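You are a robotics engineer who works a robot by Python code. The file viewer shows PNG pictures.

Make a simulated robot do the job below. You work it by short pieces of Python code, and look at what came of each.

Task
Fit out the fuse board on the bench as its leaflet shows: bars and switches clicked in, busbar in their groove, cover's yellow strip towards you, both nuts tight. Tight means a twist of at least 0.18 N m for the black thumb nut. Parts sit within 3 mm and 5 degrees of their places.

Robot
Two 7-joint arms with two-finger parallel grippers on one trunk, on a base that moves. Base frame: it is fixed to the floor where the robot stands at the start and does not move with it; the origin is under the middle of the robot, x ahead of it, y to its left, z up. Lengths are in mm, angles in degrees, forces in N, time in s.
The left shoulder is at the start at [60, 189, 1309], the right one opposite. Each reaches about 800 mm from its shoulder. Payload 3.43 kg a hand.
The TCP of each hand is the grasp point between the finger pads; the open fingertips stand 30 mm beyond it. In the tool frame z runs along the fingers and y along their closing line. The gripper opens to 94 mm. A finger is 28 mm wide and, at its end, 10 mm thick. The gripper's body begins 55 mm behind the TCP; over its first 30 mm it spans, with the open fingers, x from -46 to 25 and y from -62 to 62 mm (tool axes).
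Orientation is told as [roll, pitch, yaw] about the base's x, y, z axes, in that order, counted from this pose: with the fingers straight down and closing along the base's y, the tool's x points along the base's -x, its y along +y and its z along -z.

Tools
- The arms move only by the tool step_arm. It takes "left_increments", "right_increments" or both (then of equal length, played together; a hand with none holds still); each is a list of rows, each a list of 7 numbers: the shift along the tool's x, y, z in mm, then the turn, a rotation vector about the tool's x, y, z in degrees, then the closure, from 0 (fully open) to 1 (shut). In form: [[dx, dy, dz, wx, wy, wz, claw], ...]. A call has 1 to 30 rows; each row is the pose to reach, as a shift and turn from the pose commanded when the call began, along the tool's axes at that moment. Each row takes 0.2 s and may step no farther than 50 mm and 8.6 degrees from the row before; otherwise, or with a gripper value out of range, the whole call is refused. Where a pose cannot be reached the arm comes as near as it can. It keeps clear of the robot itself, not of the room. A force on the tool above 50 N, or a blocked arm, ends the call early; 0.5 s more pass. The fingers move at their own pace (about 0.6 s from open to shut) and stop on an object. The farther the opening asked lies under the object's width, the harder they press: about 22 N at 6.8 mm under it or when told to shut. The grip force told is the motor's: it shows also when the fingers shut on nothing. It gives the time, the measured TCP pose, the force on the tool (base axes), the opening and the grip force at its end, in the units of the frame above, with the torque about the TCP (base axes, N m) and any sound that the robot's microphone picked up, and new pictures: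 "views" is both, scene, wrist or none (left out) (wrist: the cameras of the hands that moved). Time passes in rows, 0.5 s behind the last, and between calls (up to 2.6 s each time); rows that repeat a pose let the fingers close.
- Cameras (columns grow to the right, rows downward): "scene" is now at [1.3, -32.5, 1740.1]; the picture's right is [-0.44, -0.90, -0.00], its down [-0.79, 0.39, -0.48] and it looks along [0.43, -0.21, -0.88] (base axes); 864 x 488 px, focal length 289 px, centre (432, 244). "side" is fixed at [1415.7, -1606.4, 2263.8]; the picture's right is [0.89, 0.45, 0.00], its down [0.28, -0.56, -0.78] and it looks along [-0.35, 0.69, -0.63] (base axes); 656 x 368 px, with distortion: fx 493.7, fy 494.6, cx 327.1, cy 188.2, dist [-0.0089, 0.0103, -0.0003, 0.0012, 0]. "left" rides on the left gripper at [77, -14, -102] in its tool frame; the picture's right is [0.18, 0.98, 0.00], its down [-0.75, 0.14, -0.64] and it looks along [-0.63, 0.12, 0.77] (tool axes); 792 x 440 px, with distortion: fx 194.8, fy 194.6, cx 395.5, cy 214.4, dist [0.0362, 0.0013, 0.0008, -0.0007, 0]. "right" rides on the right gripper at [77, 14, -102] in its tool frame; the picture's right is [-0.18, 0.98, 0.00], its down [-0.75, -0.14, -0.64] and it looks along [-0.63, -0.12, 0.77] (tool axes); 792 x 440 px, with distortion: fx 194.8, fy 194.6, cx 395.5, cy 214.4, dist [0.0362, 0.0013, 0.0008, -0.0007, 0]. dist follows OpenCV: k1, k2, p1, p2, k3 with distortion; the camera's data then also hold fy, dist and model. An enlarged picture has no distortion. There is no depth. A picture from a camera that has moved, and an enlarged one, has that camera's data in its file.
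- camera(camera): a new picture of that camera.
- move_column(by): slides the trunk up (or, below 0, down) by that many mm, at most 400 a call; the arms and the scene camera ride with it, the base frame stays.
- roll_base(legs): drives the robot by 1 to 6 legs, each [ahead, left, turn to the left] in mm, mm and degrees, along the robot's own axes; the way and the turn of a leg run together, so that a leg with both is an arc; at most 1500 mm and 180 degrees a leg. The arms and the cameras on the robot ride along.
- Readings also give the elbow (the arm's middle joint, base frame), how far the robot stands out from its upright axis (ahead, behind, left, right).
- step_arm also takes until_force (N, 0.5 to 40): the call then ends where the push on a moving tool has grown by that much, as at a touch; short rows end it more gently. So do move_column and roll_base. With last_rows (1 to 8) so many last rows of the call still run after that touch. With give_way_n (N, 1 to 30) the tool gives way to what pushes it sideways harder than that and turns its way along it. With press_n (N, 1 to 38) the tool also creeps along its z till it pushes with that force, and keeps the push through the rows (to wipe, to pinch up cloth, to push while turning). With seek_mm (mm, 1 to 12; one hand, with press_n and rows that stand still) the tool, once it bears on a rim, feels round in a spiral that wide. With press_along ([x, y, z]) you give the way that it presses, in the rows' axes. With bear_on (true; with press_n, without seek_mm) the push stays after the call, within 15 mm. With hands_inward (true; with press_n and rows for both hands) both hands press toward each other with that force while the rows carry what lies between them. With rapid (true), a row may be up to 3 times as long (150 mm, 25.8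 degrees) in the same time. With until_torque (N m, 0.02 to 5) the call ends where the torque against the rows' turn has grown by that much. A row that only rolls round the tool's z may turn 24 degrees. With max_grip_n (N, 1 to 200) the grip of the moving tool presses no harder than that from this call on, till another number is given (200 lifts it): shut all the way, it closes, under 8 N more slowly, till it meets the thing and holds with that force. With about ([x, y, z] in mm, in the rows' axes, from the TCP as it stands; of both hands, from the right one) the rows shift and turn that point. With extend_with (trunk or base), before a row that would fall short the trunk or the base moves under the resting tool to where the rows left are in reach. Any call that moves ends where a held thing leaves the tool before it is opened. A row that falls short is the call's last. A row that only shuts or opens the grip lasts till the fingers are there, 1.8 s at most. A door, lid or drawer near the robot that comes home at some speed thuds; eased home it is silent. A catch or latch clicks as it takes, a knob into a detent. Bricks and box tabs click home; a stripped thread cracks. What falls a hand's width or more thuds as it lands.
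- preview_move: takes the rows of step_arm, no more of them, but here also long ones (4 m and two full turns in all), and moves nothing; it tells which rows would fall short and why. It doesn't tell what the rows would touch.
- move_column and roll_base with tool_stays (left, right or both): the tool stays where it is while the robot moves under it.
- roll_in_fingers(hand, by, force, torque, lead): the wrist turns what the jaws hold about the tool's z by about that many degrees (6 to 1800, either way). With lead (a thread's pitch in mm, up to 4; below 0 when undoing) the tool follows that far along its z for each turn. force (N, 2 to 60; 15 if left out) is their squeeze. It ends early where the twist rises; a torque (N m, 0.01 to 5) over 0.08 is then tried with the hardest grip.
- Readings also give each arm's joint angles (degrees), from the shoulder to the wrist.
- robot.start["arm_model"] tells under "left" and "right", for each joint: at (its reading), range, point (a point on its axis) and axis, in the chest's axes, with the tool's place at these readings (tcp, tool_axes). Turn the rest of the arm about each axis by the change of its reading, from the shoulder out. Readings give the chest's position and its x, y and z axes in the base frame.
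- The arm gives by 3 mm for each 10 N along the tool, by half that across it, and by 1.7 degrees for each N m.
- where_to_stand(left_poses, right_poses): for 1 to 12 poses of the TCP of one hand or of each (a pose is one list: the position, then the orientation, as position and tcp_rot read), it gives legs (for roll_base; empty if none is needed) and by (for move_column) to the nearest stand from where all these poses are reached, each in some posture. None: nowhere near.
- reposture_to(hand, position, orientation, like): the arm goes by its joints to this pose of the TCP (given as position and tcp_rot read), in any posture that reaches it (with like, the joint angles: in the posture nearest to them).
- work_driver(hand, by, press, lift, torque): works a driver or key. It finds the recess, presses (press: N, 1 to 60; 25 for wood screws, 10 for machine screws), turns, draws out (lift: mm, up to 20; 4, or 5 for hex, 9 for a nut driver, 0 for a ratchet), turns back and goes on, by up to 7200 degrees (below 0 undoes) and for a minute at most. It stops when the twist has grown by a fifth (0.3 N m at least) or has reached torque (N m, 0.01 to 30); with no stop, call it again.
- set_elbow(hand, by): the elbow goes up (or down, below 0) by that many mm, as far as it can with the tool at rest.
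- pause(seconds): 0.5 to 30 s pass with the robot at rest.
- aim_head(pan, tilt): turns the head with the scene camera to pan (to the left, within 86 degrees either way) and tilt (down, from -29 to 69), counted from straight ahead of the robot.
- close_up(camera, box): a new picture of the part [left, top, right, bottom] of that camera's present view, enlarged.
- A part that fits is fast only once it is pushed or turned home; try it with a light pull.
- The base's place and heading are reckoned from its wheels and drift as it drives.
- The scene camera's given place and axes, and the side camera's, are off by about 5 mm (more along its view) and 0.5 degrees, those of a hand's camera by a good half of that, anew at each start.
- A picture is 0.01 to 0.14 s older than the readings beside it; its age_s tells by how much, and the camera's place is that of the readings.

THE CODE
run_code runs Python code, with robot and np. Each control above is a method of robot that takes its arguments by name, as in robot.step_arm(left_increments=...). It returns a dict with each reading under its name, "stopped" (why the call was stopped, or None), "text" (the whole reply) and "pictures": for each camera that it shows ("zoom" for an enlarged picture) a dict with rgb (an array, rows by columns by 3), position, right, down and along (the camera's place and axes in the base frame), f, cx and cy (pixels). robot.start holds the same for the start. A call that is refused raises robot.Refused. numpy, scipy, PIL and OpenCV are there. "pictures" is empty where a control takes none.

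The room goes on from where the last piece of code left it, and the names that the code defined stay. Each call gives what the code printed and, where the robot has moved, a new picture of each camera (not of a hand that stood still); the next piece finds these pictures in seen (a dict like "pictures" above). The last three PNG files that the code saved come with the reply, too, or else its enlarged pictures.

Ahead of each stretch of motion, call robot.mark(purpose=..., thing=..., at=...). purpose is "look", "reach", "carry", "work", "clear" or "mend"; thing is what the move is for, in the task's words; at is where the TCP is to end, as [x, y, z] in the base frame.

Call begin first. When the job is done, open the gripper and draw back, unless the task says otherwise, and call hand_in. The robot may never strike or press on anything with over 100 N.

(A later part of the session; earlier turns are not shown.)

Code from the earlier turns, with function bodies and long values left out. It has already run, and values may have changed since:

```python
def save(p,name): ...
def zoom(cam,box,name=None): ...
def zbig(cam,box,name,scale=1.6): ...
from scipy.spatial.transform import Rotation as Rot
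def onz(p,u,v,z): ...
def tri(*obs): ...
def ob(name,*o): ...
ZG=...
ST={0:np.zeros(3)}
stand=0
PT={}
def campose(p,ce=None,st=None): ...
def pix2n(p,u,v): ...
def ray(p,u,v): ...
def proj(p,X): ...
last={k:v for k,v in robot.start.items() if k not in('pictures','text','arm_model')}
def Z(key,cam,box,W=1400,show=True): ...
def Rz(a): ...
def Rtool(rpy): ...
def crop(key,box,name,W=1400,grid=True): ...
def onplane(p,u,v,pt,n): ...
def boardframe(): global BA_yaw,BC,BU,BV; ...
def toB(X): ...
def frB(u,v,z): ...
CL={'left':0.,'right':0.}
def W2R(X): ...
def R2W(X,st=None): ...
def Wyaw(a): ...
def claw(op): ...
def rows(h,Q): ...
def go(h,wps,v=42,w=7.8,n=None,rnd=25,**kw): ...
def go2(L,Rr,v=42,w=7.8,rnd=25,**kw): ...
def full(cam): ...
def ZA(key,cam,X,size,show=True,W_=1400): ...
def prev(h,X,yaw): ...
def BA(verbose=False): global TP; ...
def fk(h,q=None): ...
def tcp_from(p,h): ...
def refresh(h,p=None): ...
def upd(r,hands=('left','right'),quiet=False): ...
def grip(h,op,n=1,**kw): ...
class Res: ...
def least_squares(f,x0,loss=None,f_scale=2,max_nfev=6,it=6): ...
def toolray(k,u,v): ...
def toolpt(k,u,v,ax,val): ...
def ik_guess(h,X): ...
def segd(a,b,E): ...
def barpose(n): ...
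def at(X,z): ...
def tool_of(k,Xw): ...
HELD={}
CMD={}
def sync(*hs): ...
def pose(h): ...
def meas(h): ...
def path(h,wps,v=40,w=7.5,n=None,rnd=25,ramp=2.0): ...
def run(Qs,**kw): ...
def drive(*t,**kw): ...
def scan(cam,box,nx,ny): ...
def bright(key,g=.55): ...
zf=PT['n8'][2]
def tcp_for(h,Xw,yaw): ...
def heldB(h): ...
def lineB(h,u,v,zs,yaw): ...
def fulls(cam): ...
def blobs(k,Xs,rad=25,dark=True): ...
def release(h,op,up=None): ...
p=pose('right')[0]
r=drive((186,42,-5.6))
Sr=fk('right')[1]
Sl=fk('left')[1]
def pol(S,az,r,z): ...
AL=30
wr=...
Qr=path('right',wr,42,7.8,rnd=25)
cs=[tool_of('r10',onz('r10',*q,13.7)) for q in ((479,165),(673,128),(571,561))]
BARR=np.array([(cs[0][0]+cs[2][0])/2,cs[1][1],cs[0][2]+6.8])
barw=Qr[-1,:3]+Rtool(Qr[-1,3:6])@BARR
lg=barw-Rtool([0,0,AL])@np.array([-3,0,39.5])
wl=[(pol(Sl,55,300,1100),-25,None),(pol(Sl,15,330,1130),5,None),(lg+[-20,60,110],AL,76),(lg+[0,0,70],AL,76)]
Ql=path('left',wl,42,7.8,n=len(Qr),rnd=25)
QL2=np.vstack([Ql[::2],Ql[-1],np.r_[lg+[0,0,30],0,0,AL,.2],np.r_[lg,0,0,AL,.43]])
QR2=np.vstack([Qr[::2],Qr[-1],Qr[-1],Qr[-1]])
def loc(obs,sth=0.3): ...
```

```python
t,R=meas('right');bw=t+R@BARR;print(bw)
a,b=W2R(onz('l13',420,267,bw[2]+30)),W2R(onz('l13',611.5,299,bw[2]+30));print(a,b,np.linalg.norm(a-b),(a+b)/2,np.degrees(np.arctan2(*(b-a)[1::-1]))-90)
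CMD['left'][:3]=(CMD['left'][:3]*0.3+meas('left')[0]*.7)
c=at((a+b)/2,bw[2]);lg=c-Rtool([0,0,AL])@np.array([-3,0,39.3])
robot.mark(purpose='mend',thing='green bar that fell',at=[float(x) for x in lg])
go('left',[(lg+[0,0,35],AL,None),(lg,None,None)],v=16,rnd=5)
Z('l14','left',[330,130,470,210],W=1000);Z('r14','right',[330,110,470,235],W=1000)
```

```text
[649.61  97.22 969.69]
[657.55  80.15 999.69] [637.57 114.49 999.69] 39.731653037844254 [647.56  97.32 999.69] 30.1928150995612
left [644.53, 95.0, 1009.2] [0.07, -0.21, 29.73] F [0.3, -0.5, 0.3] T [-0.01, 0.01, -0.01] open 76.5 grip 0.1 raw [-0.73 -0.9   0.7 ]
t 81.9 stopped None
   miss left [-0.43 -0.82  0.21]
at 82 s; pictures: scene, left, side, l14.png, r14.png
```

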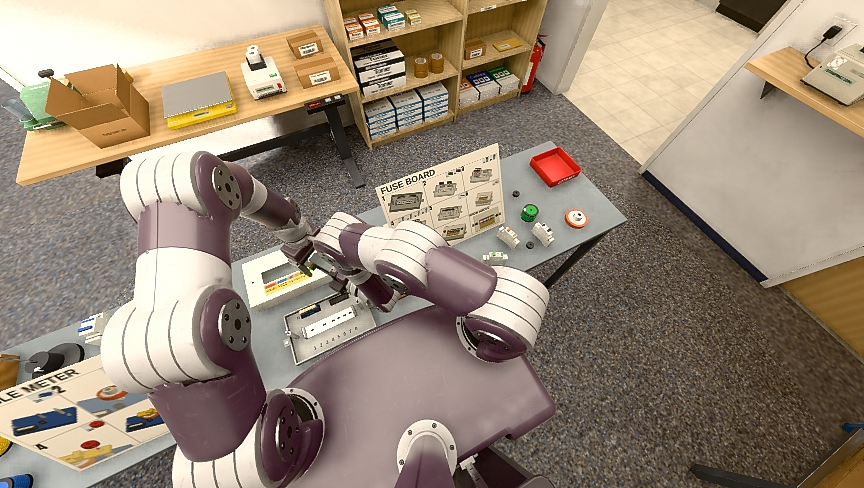

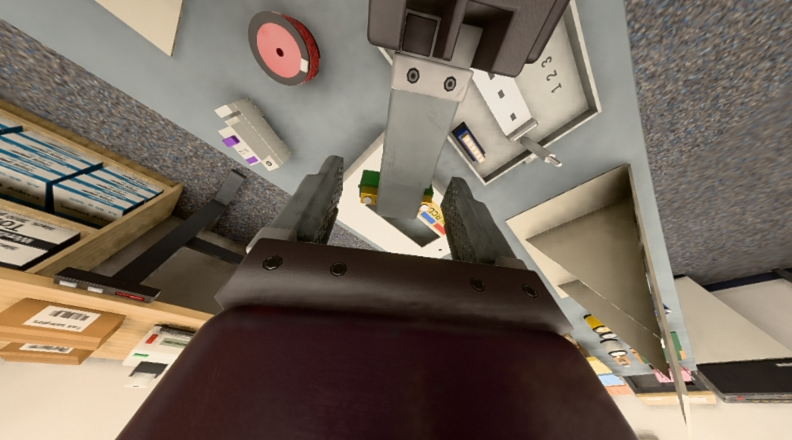

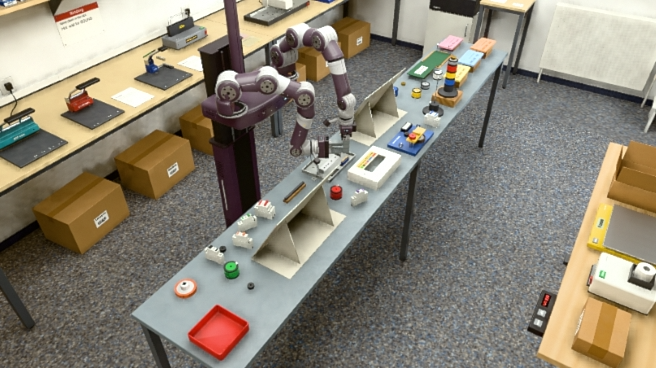

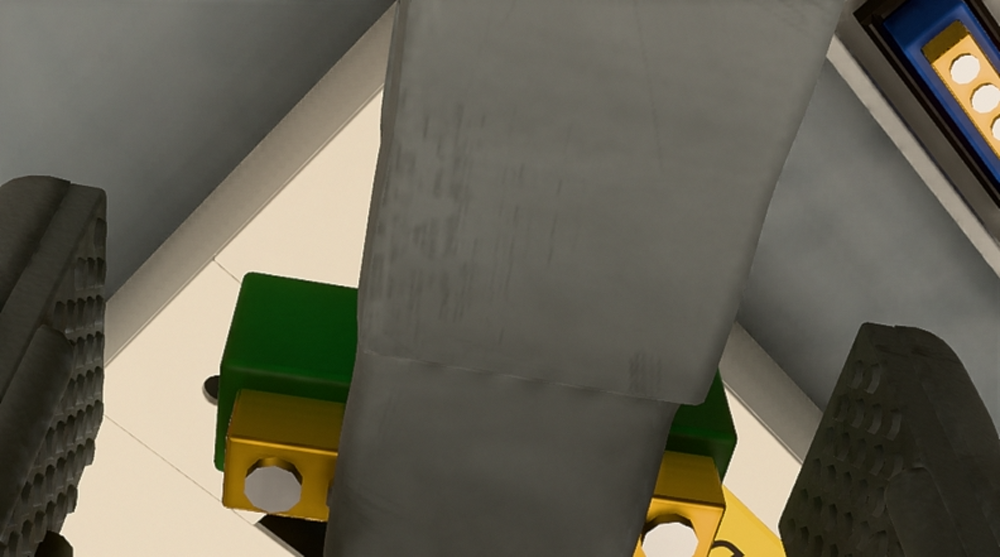

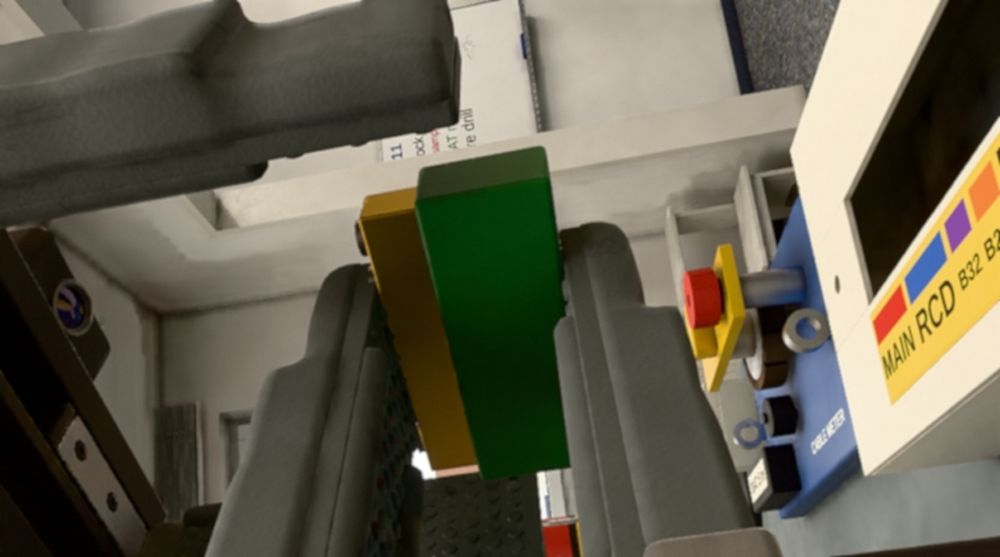

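```python
grip('left',0)
if 51<last['left_opening']<55 and last['left_gripper_force']>15:
    grip('right',62)
    Z('l15','left',[330,130,470,210],W=1200)
    SW={}
    def swpose(scr,st,extra=None):
        d=(np.array(scr)-st)[:2];return d
    # switch poses from their top corners
    def sw_from(k,front,back,z=PT['or_scr'][2]):
        f=np.mean([onz(k,*q,z) for q in front],0);b=np.mean([onz(k,*q,z) for q in back],0);d=b-f
        return (f+b)/2,np.degrees(np.arctan2(d[1],d[0])),np.linalg.norm(d)
    SW['red']=sw_from('s_parts',[(144,478),(248,420)],[(307,690),(413,627)])
    SW['green']=sw_from('s_parts',[(490,434),(489,486)],[(776,504),(776,452)])
    SW['orange']=sw_from('s_parts',[(729,163),(776,137)],[(908,350),(955,321)])
    SW['black']=sw_from('s5b',[(550,470),(578,452)],[(431,343),(458,327)])
    print(SW)
    for n,k in (('green','gr'),('orange','or'),('black','bk')): print(n,Rz(-SW[n][1])@(PT[k+'_scr']-SW[n][0]),Rz(-SW[n][1])@(PT[k+'_str']-SW[n][0]))
    print([Rz(-SW['red'][1])@(PT[k]-SW['red'][0]) for k in ('red_scr1','red_scr2','red_str')])
```

```text
> left_mean force: [-0.94, 1.3, 0.48]
  > right_mean force: [0.43, -1.22, -0.31]
left [645.03, 94.87, 1009.02] [0.09, -0.08, 29.6] F [-1.2, 1.6, 0.6] T [0.01, 0.06, -0.06] open 52.9 grip 22.4 raw [-1.43 -0.57  0.88]
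t 82.8 stopped None
  > left_mean force: [-0.69, 0.22, 0.3]
  > right_mean force: [-0.03, -0.66, -0.17]
right [627.82, 84.34, 984.71] [-89.8, -0.05, 119.94] F [0.6, 0.1, 0.0] T [0.01, 0.01, -0.03] open 61.9 grip 0.0 raw [-0.92  0.56 -0.81]
t 83.9 stopped None
{'red': (array([ 448.94, -301.14,  850.56]), np.float64(-172.844132845441), np.float64(82.00611684949715)), 'green': (array([ 428.57, -405.12,  850.56]), np.float64(-120.38052592295301), np.float64(81.8938980775043)), 'orange': (array([ 470.16, -500.18,  850.56]), np.float64(-171.0812189924234), np.float64(81.73122902673478)), 'black': (array([ 414.56, -615.62,  850.56]), np.float64(0.07495534387302659), np.float64(81.94548215825311))}
green [32.37  0.58 -0.01] [17.37  0.4  19.95]
orange [31.74  0.77  0.  ] [16.8   0.53 19.93]
black [32.63 -0.27 -0.04] [17.65 -0.2  19.94]
[array([31.49, 10.2 ,  0.03]), array([31.59, -8.54, -0.  ]), array([16.56,  0.55, 19.95])]
at 84 s; pictures: scene, right, left, side, l15.png
```

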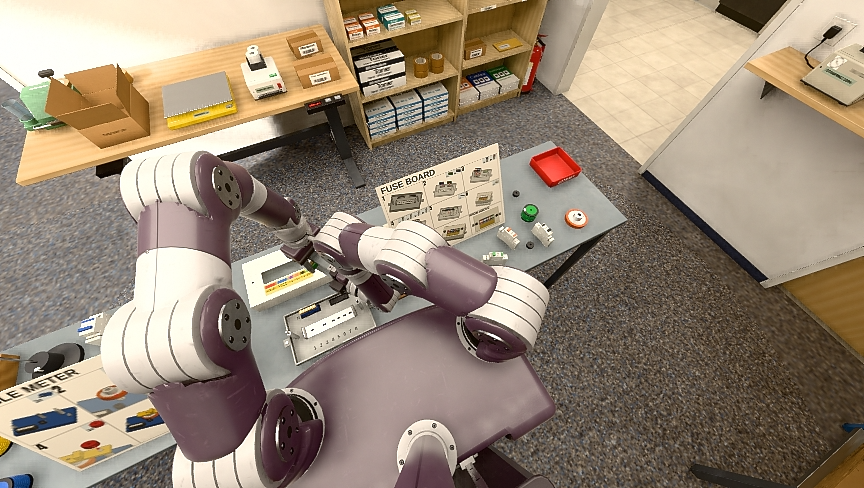

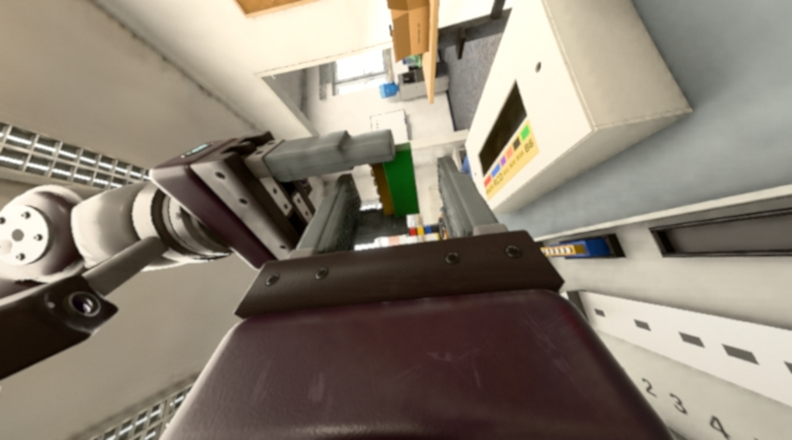

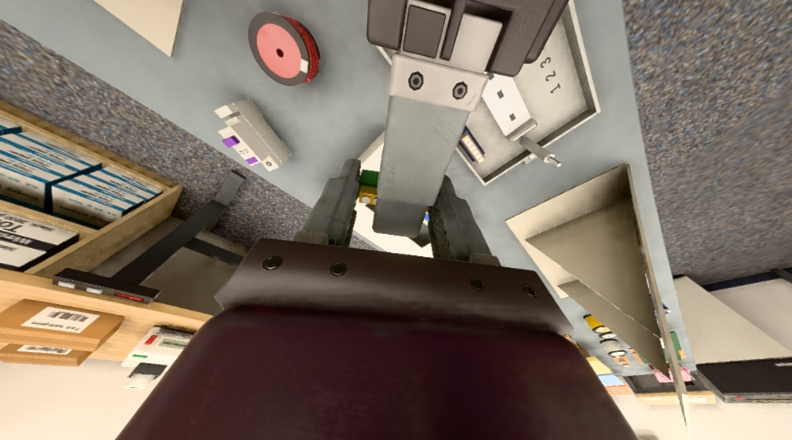

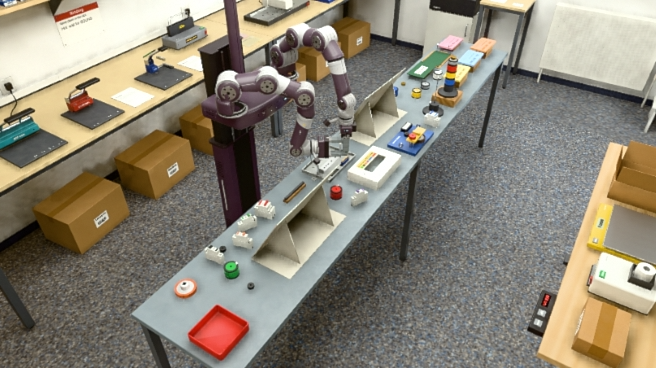

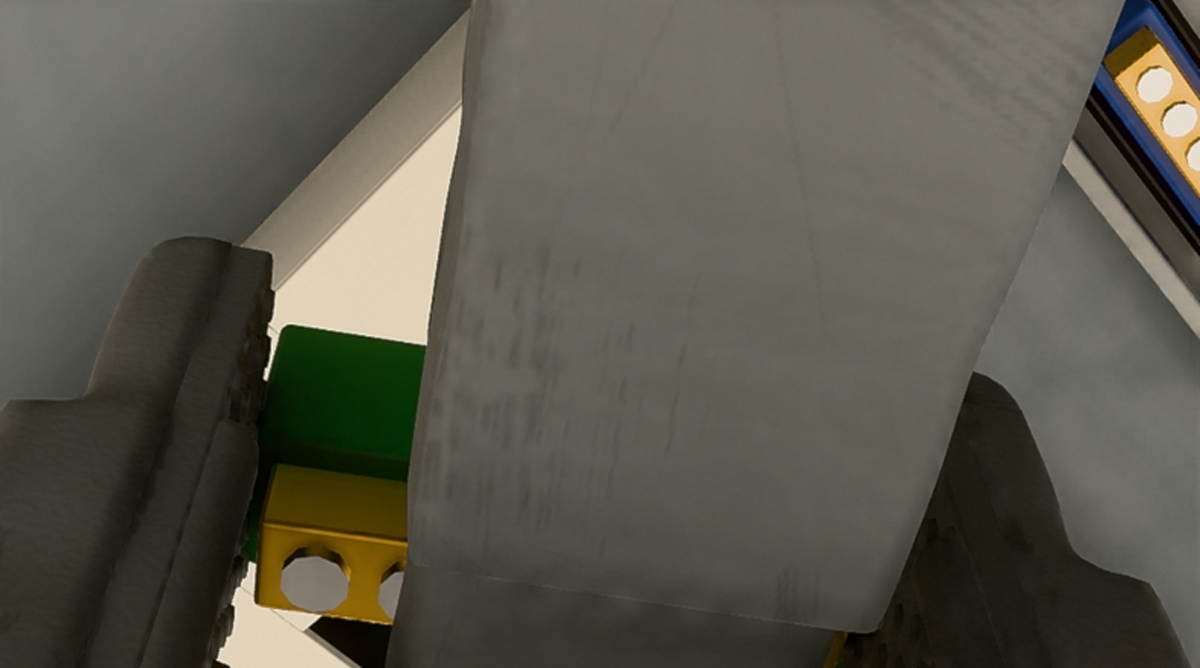

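```python
sync('left','right')
p=pose('right')[0];dz=pose('right')[1][:,2]
wr=[(p-dz*42,None,None),(pol(Sr,22,398,988),[-64,0,106],None),(pol(Sr,4,350,990),[-30,0,60],None),(pol(Sr,-20,300,985),[0,0,-10],66),(W2R(at(SW['red'][0],945)),Wyaw(SW['red'][1]+90),66)]
Qr=path('right',wr,24,8.0,rnd=8);print(len(Qr))
HELD['left']=np.array([-4,-.3,39.3])
Ql=path('left',[(tcp_for('left',frB(60.4,-47,900),BA_yaw),Wyaw(BA_yaw),None),(tcp_for('left',frB(60.4,-47,830),BA_yaw),None,None)],n=len(Qr)-17,rnd=12,ramp=4)
Ql=np.vstack([np.tile(np.r_[CMD['left'],1],(17,1)),Ql])
print(robot.preview_move(left_increments=rows('left',Ql[1::2]),right_increments=rows('right',Qr[1::2]))['text']);print(Qr[:6])
```

```text
33
right hand would fall short: row 15 (row 15: the arm would meet the robot's body; short by 16.0 mm and 286.0 degrees; another posture of the arm reaches the last pose; with extend_with the robot looks for a place from which the rows are in reach)
[[622.62  81.35 984.73 -89.8   -0.05 119.94   0.34]
 [607.04  72.35 984.79 -89.79  -0.05 119.93   0.34]
 [591.8   56.24 985.24 -86.68  -0.04 118.25   0.34]
 [591.57  39.52 986.09 -79.64  -0.03 114.45   0.34]
 [591.67  22.98 986.95 -72.61  -0.02 110.65   0.34]
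 [591.63   6.34 987.78 -65.66  -0.   106.7    0.34]]
at 84 s; pictures: scene, side
```

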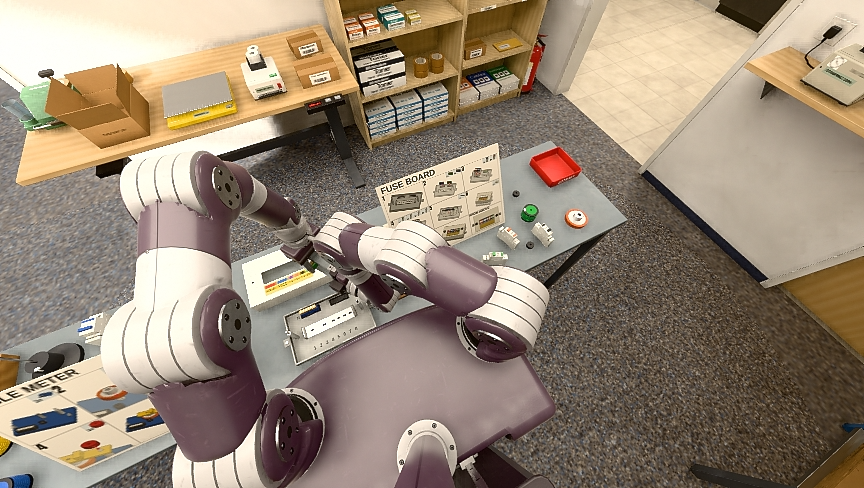

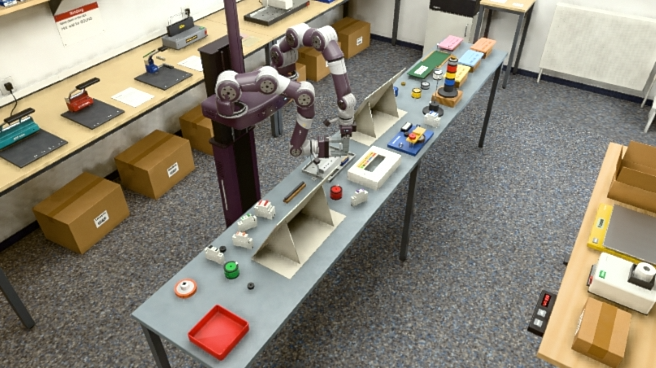

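```python
def rows(h,Q):
    p0,R=pose(h);out=[];pv=np.zeros(3)
    for q in Q:
        w=Rot.from_matrix(R.T@Rtool(q[3:6])).as_rotvec(degrees=True);n=np.linalg.norm(w)
        if n>1e-6:
            w2=w*(n-360)/n
            if np.linalg.norm(w2-pv)<np.linalg.norm(w-pv): w=w2
        pv=w;out.append([*map(float,(q[:3]-p0)@R),*map(float,w),float(np.clip(q[6],0,1))])
    return out
tx=robot.preview_move(left_increments=rows('left',Ql[::2]),right_increments=rows('right',Qr[::2]))['text'];print(tx)
if tx.startswith('every'):
    robot.mark(purpose='carry',thing='green bar',at=[float(a) for a in tcp_for('left',frB(60.4,-47,807),BA_yaw)])
    run({'left':Ql,'right':Qr})
    Z('l16','left',[330,60,630,226]);Z('r16','right',[320,100,480,200],W=1000)
```

```text
every row is in reach
left [643.87, 93.64, 1008.65] [0.17, -0.01, 29.8] F [-0.7, -0.5, -0.4] T [-0.01, -0.01, -0.01] open 52.9 grip 22.2 raw [ 0.03 -0.04  1.25]
right [545.19, -169.34, 988.63] [-18.57, -0.19, 33.36] F [-0.8, -0.9, 0.2] T [-0.03, 0.01, -0.01] open 61.9 grip 0.0 raw [-0.49  0.34 -1.23]
t 88.0 stopped None
left [581.98, 108.16, 871.24] [0.1, 0.07, -5.2] F [0.3, -0.2, -0.3] T [-0.03, 0.0, 0.02] open 52.9 grip 22.3 raw [-0.28 -0.16 -1.14]
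right [442.94, -296.8, 943.02] [0.16, -0.05, -83.17] F [-0.8, 0.1, -0.2] T [-0.02, 0.0, 0.02] open 65.1 grip 0.1 raw [0.76 0.2  0.28]
t 92.5 stopped None
   miss left [-1.31  0.99  1.94]
   miss right [-1.5   0.98 -1.98]
at 93 s; pictures: scene, right, left, side, l16.png, r16.png
```

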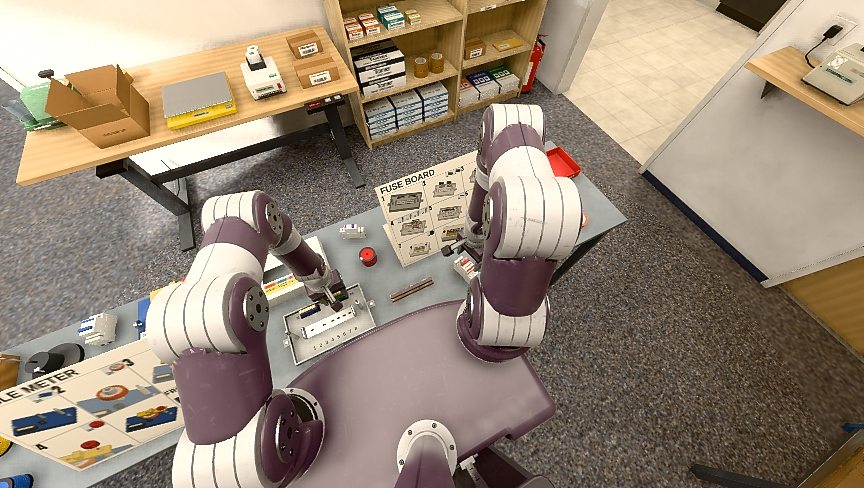

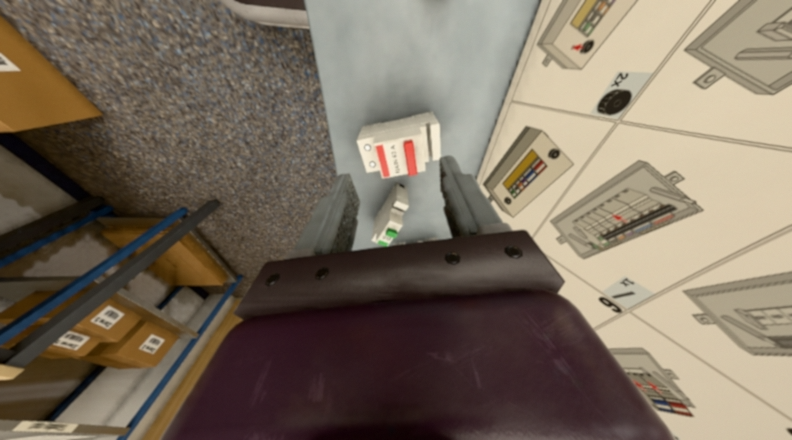

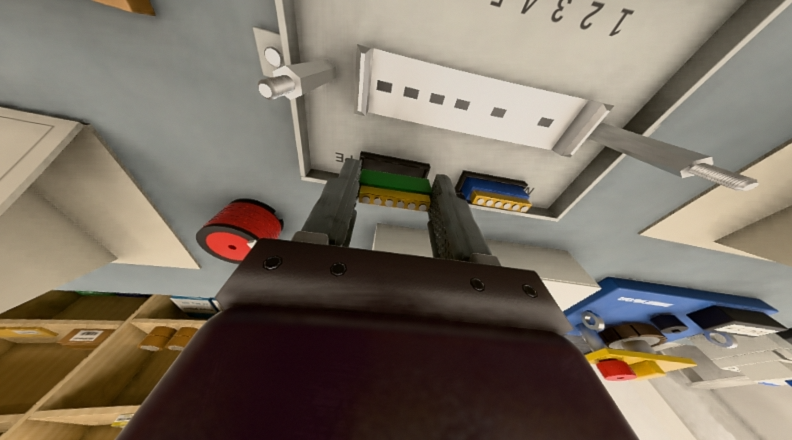

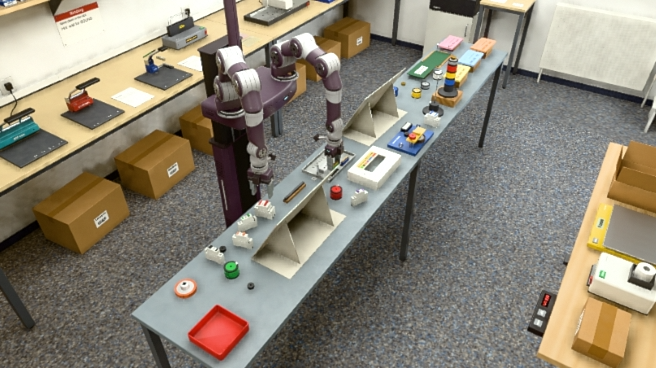

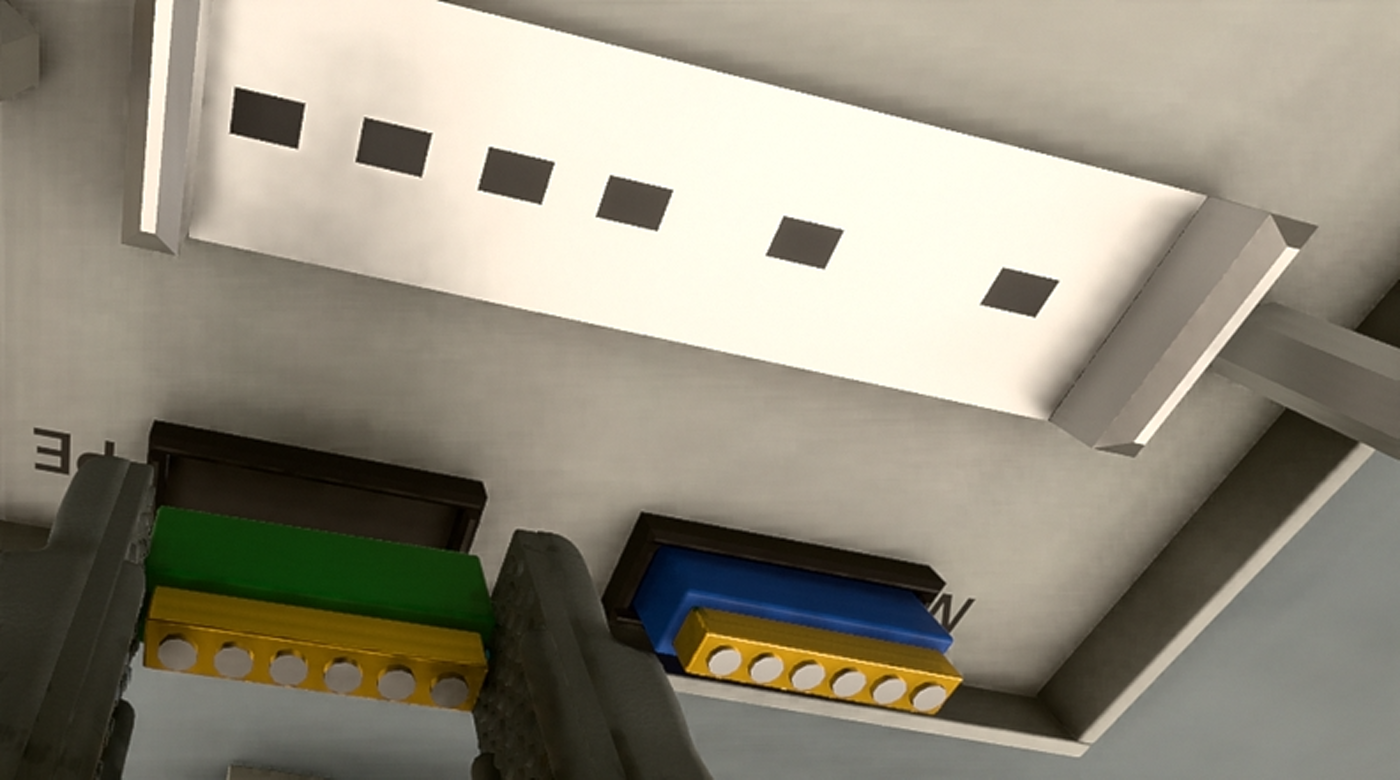

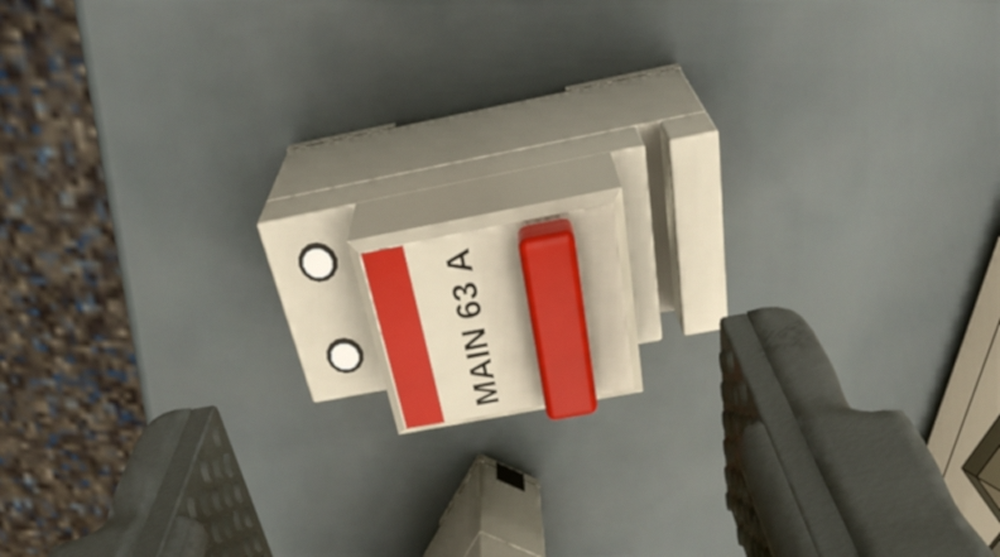

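```python
def locmarks(k,names,rad=55):
    qs=blobs(k,[PT[n] for n in names],rad);o=[(n,k,*q) for n,q in zip(names,qs) if q is not None]
    loc(o);return o
locmarks('l16',ZG['rail'])
print('PE foot',toB(onz('l16',155,419,zf)),toB(onz('l16',483,481,zf)),'N',toB(onz('l16',641,511,zf)),toB(onz('l16',931,565,zf)),'blue',toB(onz('l16',724,663,837.6)),toB(onz('l16',930,698,837.6)))
for z in (8.5,9.3,10): 
    a,b=toolpt('l16',177,654,2,z),toolpt('l16',449,692,2,z);print(z,a,b,np.linalg.norm(a-b),toolpt('l16',160,506,2,z+29.5),toolpt('l16',477,557,2,z+29.5))
a,b=toolpt('l16',177,654,2,9.3),toolpt('l16',449,692,2,9.3);HELD['left']=(a+b)/2+[0,0,30]
CMD['left'][:2]=meas('left')[0][:2]
go('left',[(tcp_for('left',frB(60.5,-47.1,818.5),BA_yaw),Wyaw(BA_yaw),None)],v=8)
Z('l17','left',[330,60,630,226],W=1000);locmarks('l17',ZG['rail'],40);print(heldB('left'))
```

```text
drift [ 3.73 -5.89  0.27] shift at points [ 0.17 -0.35] max res 0.07773564634109675
PE foot [ 50.04 -77.83 805.81] [ 50.04 -16.08 805.81] N [ 50.07  15.72 805.81] [ 49.91  77.83 805.81] blue [ 61.05  27.19 837.6 ] [ 61.08  67.47 837.6 ]
8.5 [ -3.77 -20.22   8.5 ] [-3.25 19.49  8.5 ] 39.70827181793518 [  3.02 -27.05  38.  ] [ 3.45 25.59 38.  ]
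9.3 [ -4.36 -20.26   9.3 ] [-3.84 19.74  9.3 ] 40.0031441637023 [  2.59 -27.12  38.8 ] [ 3.02 25.83 38.8 ]
10 [ -4.88 -20.3   10.  ] [-4.36 19.96 10.  ] 40.26115746624853 [  2.22 -27.19  39.5 ] [ 2.65 26.03 39.5 ]
left [583.94, 107.16, 859.01] [0.08, 0.08, -5.1] F [0.0, -0.2, -0.2] T [0.01, 0.0, 0.02] open 52.9 grip 22.2 raw [ 0.46 -0.76  0.09]
t 93.7 stopped None
   miss left [ 0.86 -0.17  1.21]
drift [ 3.87 -4.49  0.2 ] shift at points [0.32 0.78] max res 0.5469292281755429
[ 61.53 -46.34 819.7 ]
at 94 s; pictures: scene, left, side, l17.png
```

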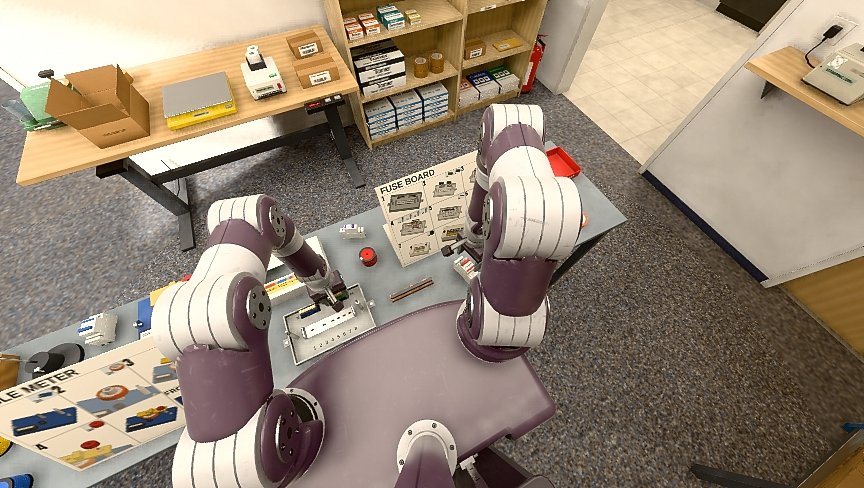

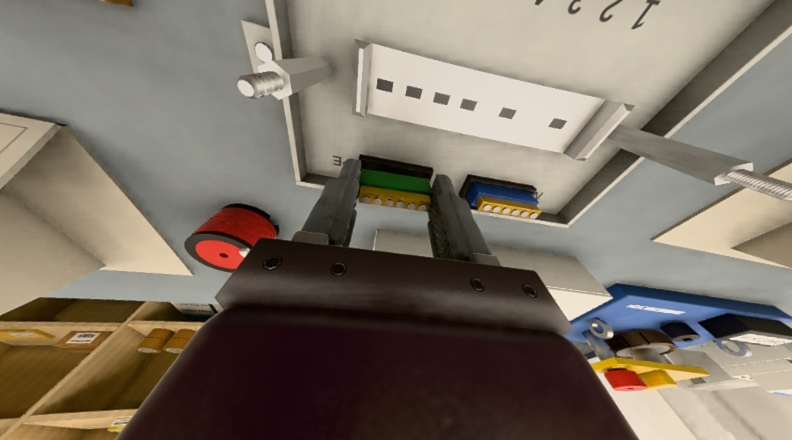

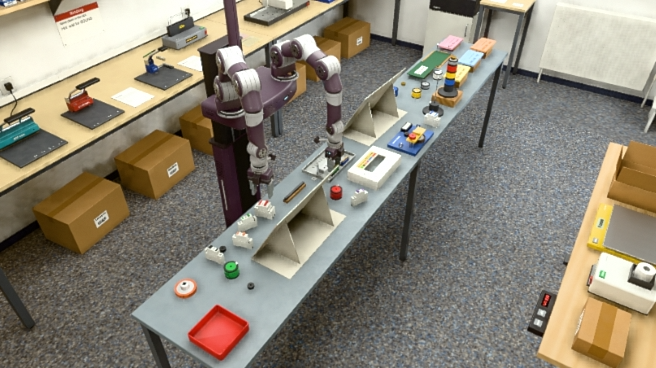

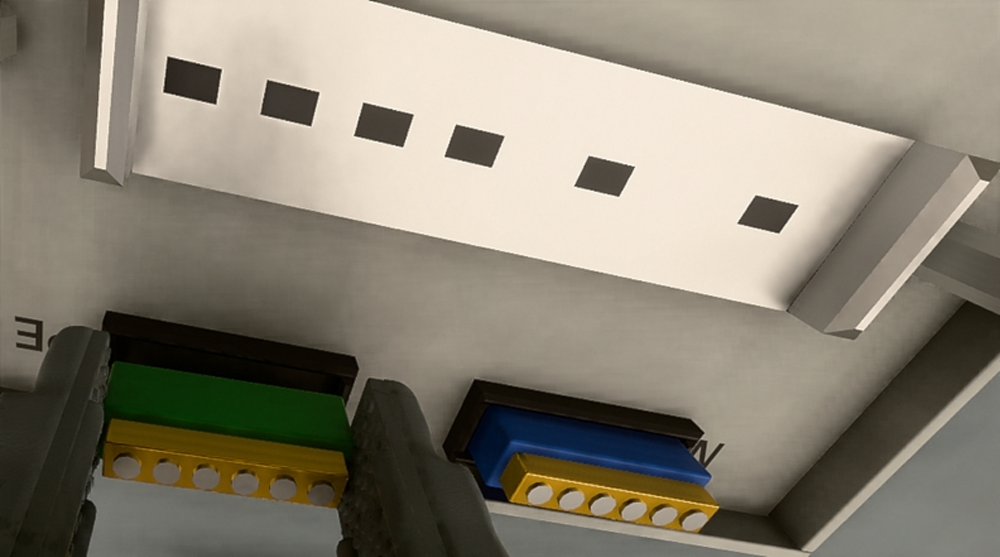

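```python
sync('left')
robot.mark(purpose='work',thing='green bar',at=[float(a) for a in tcp_for('left',frB(60.6,-46.8,807),BA_yaw)])
yy=BA_yaw-0.45
r=run({'left':lineB('left',60.6,-46.8,[818,815.5,813.5,811.5,809.5,807.5,806,804.5,803,801.5],yy)},until_force=20)
print(heldB('left'))
if 'snap' in r['text']:
    run({'left':lineB('left',60.6,-46.8,[804,807.5,809.5,809.5],yy)});print(heldB('left'))
Z('l18','left',[330,60,630,226],W=1000);
```

```text
> heard: snap
left [583.15, 107.22, 845.8] [-0.04, -0.31, -6.46] F [2.3, 2.2, 16.7] T [0.36, -0.05, 0.01] open 52.9 grip 21.7 raw [-0.25 -1.02  1.2 ]
t 96.0 stopped None
   miss left [0.21 0.29 5.  ]
[ 60.99 -46.54 806.52]
left [583.21, 107.28, 845.77] [-0.07, -0.29, -6.44] F [4.2, 0.7, 0.5] T [0.39, -0.15, 0.0] open 52.9 grip 22.1 raw [-0.31 -1.08  1.23]
t 96.8 stopped None
   miss left [ 0.27  0.35 -3.03]
[ 61.03 -46.49 806.49]
at 97 s; pictures: scene, left, side, l18.png
```

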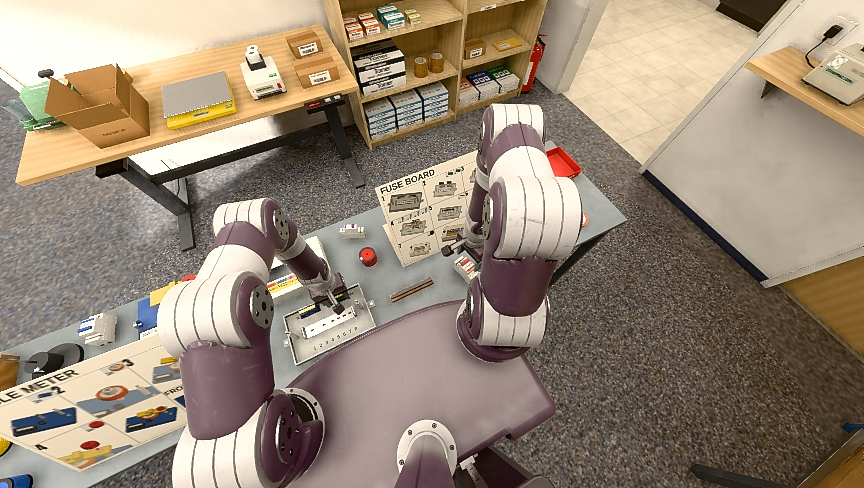

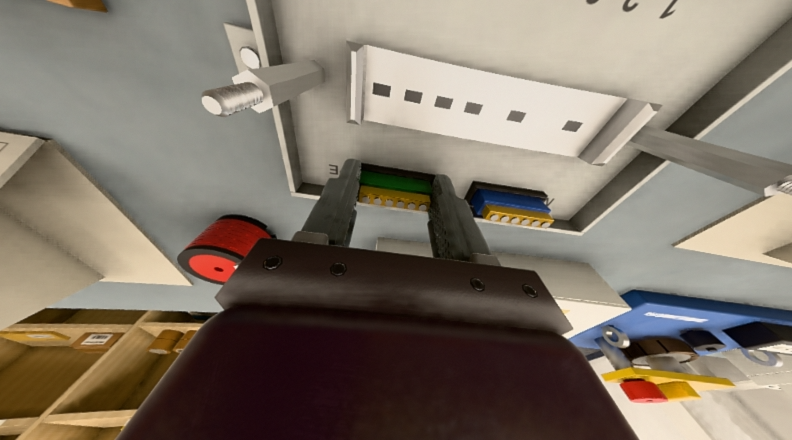

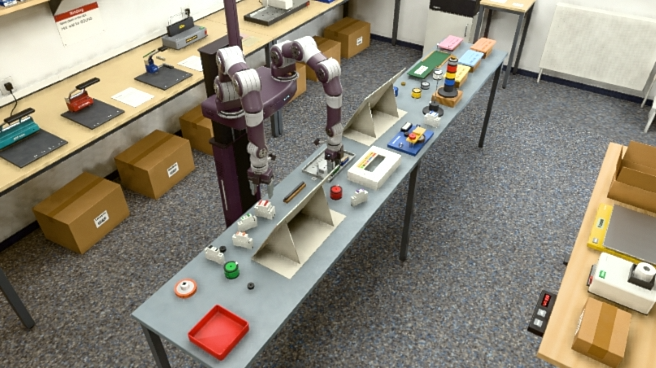

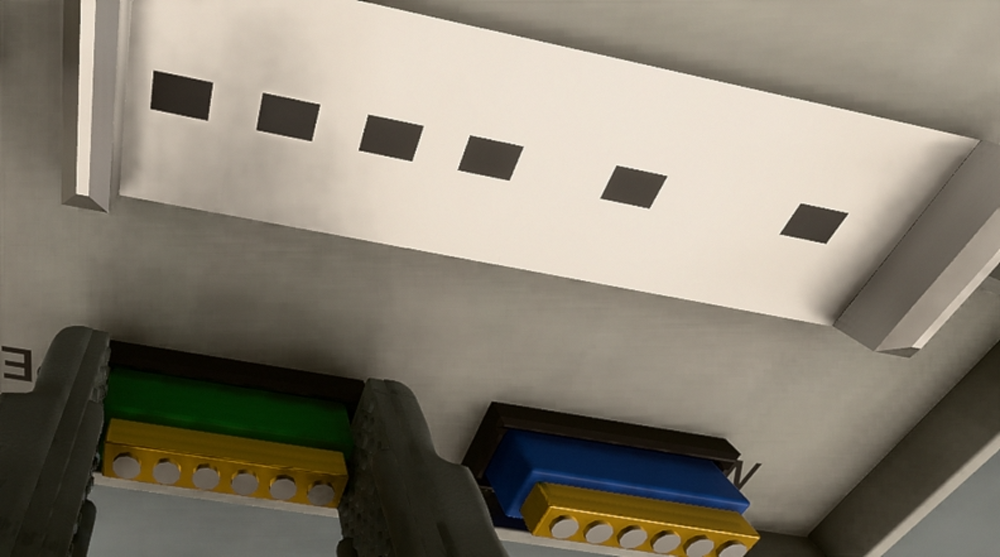

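```python
run({'left':lineB('left',60.6,-46.8,[811.5],yy)});print(heldB('left'))
ok=last['left_force'][2]<-3 and heldB('left')[2]<807.3
ZS=PT['or_scr'][2]
red=sw_from('r16',[(719,131),(729,327)],[(258,224),(314,403)]);print(red,ZS)
if ok:
    robot.mark(purpose='clear',thing='green bar',at=[430,440,1150])
    CMD['left'][2]-=3
    release('left',70)
    robot.mark(purpose='reach',thing='red main switch',at=[float(a) for a in W2R(at(red[0],882.3))])
    p=pose('left')[0]
    Ql=path('left',[(p+[0,0,110],None,None),(W2R([545,270,1100]),25,None),(W2R([430,440,1150]),50,66)],rnd=22)
    Qr=path('right',[(W2R(at(red[0],915)),Wyaw(red[1]+90),None),(W2R(at(red[0],882.3)),None,None)],n=len(Ql),rnd=5,ramp=4)
    run({'left':Ql,'right':Qr})
    Z('r19','right',[305,120,485,235],W=1000)
```

```text
> heard: pop
left [582.8, 106.34, 850.29] [-0.12, -0.46, -6.38] F [1.1, -0.7, -0.1] T [0.0, -0.03, 0.02] open 52.9 grip 21.7 raw [1.2  0.26 0.31]
t 97.5 stopped None
   miss left [-0.14 -0.59 -0.51]
[ 60.84 -47.5  811.02]
(array([ 452.37, -299.85,  850.56]), np.float64(-172.37221664419002), np.float64(81.28520515943497)) 850.5593994462189
at 97 s; pictures: scene, left, side
```

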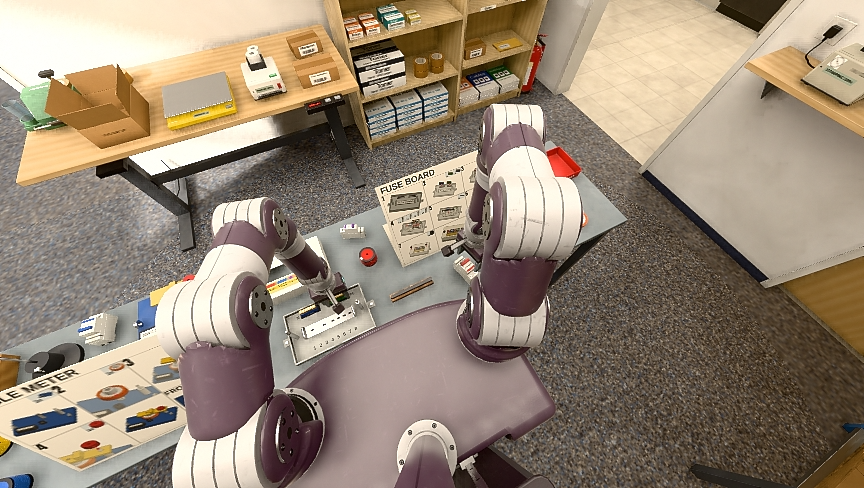

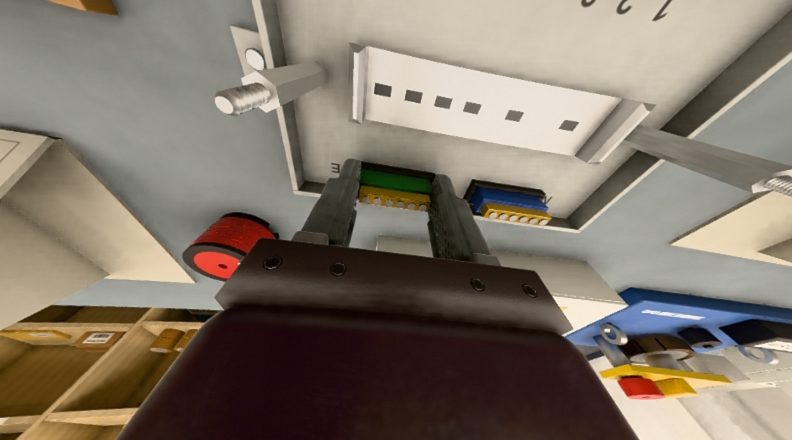

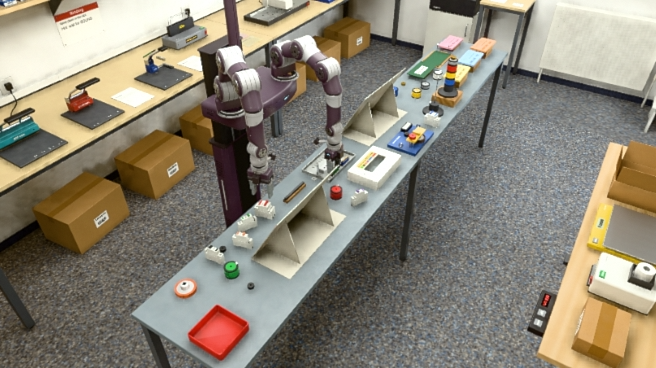

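```python
robot.mark(purpose='work',thing='green bar',at=[float(a) for a in tcp_for('left',frB(60.6,-46.8,807),BA_yaw)])
sync('left')
Q=lineB('left',60.7,-46.6,[815,819,820,818,815.5,813.5,811.5,809.5,807.5,806,804.5,803,801.5,800.5],yy)
r=run({'left':Q},until_force=24)
print(heldB('left'))
if 'snap' in r['text']:
    z0=heldB('left')[2]
    run({'left':lineB('left',60.7,-46.6,[z0-3,z0,z0+1.5,z0+1.5],yy)});print(heldB('left'))
Z('l18','left',[330,60,630,226],W=1000);
```

```text
> heard: snap
left [583.29, 107.71, 846.02] [0.02, 0.07, -6.31] F [1.2, 1.0, 20.1] T [0.32, -0.17, -0.01] open 52.9 grip 22.2 raw [-0.09 -1.31 -0.22]
t 100.4 stopped None
   miss left [0.23 0.59 6.22]
[ 60.83 -45.98 806.71]
left [584.47, 106.18, 845.81] [-0.03, 0.13, -6.34] F [0.5, -4.7, 0.2] T [0.09, -0.23, 0.04] open 52.9 grip 21.7 raw [-1.17  0.22 -0.01]
t 101.3 stopped None
   miss left [ 1.41 -0.94 -1.7 ]
[ 62.11 -47.42 806.5 ]
at 101 s; pictures: scene, left, side, l18.png
```

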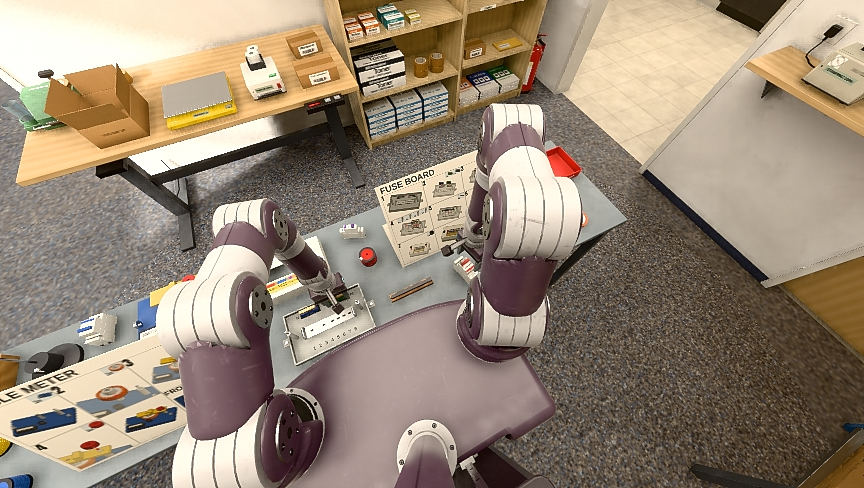

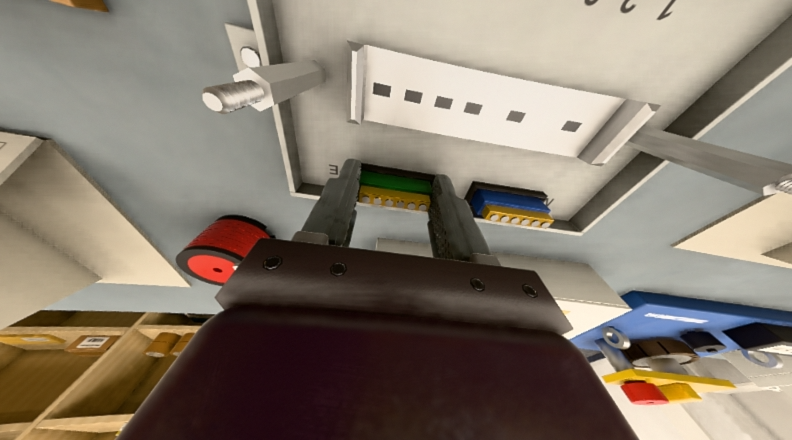

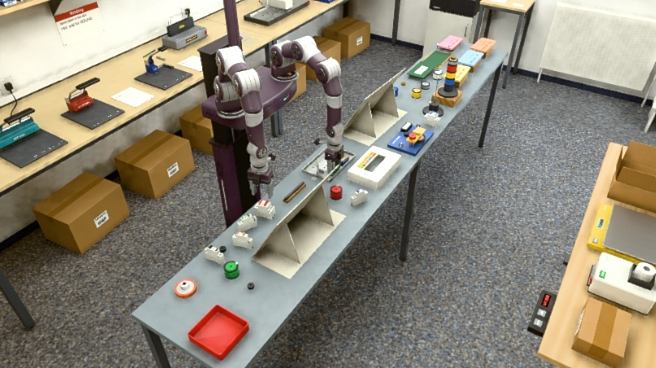

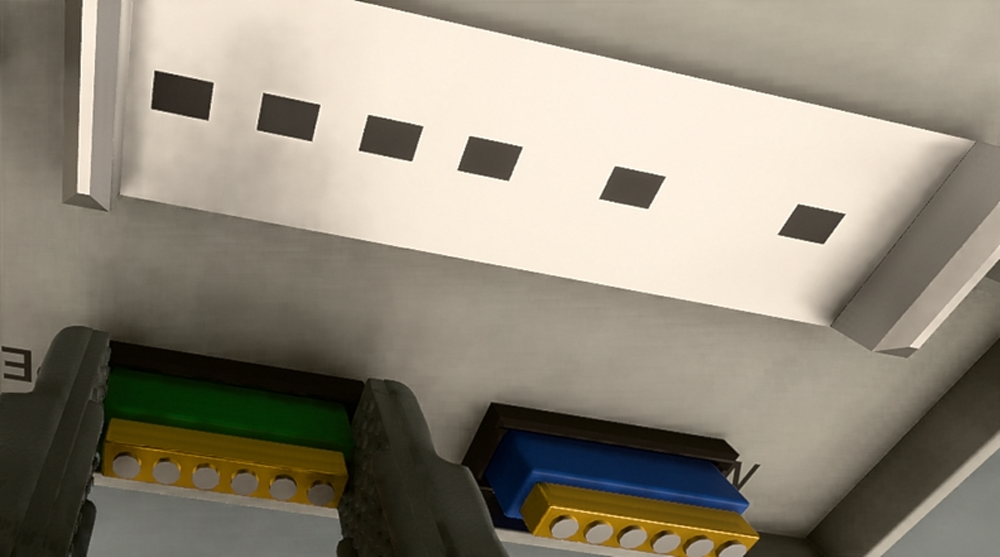

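```python
q=np.r_[CMD['left'],1];q[2]+=1.3
r=run({'left':np.array([q,q])});print(heldB('left'))
```

```text
left [584.45, 106.19, 845.8] [-0.03, 0.14, -6.33] F [2.7, -3.8, -1.5] T [0.23, -0.2, 0.03] open 52.9 grip 22.0 raw [-1.15  0.21  0.  ]
t 101.8 stopped None
   miss left [ 1.39 -0.93 -3.01]
[ 62.08 -47.41 806.49]
at 102 s; pictures: scene, side
```

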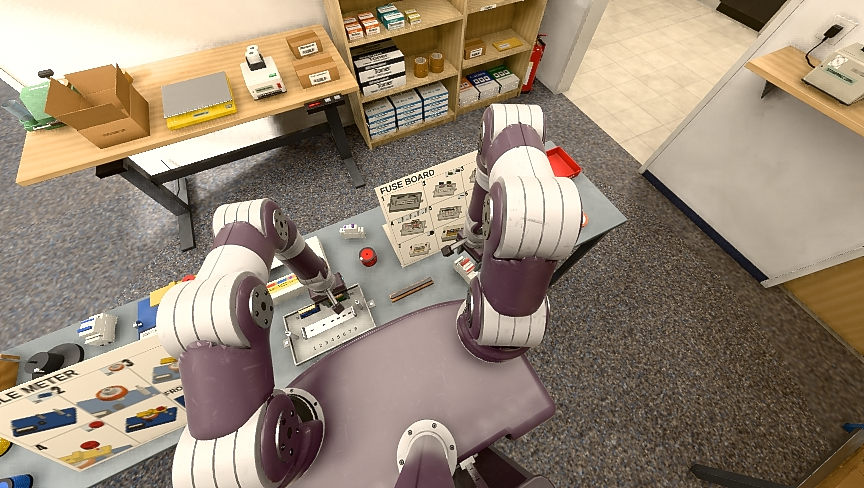

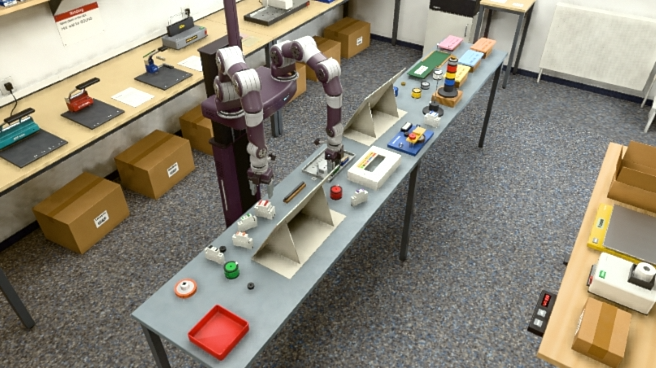

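```python
def eased(h,dz,k=1.):
    q=np.r_[CMD[h],CL[h]];F=np.array(last[h+'_force']);T=np.array(last[h+'_torque'])
    q[:2]+=k*0.15*F[:2];q[2]+=dz
    R=Rot.from_rotvec(k*1.7*T,degrees=True)*Rot.from_euler('xyz',q[3:6],degrees=True);e=R.as_euler('xyz',degrees=True)
    e[2]+=360*np.round((q[5]-e[2])/360);q[3:6]=e;return q
q=eased('left',1.6)
r=run({'left':np.array([q,q])});print(heldB('left'))
```

```text
> heard: pop
left [583.11, 105.81, 851.07] [0.19, 0.13, -6.39] F [0.3, 0.1, -0.3] T [-0.03, 0.02, 0.0] open 52.9 grip 21.9 raw [ 1.19 -0.01 -0.07]
t 102.6 stopped None
   miss left [-0.35 -0.74  0.66]
[ 60.8  -47.78 811.76]
at 103 s; pictures: scene, left, side
```

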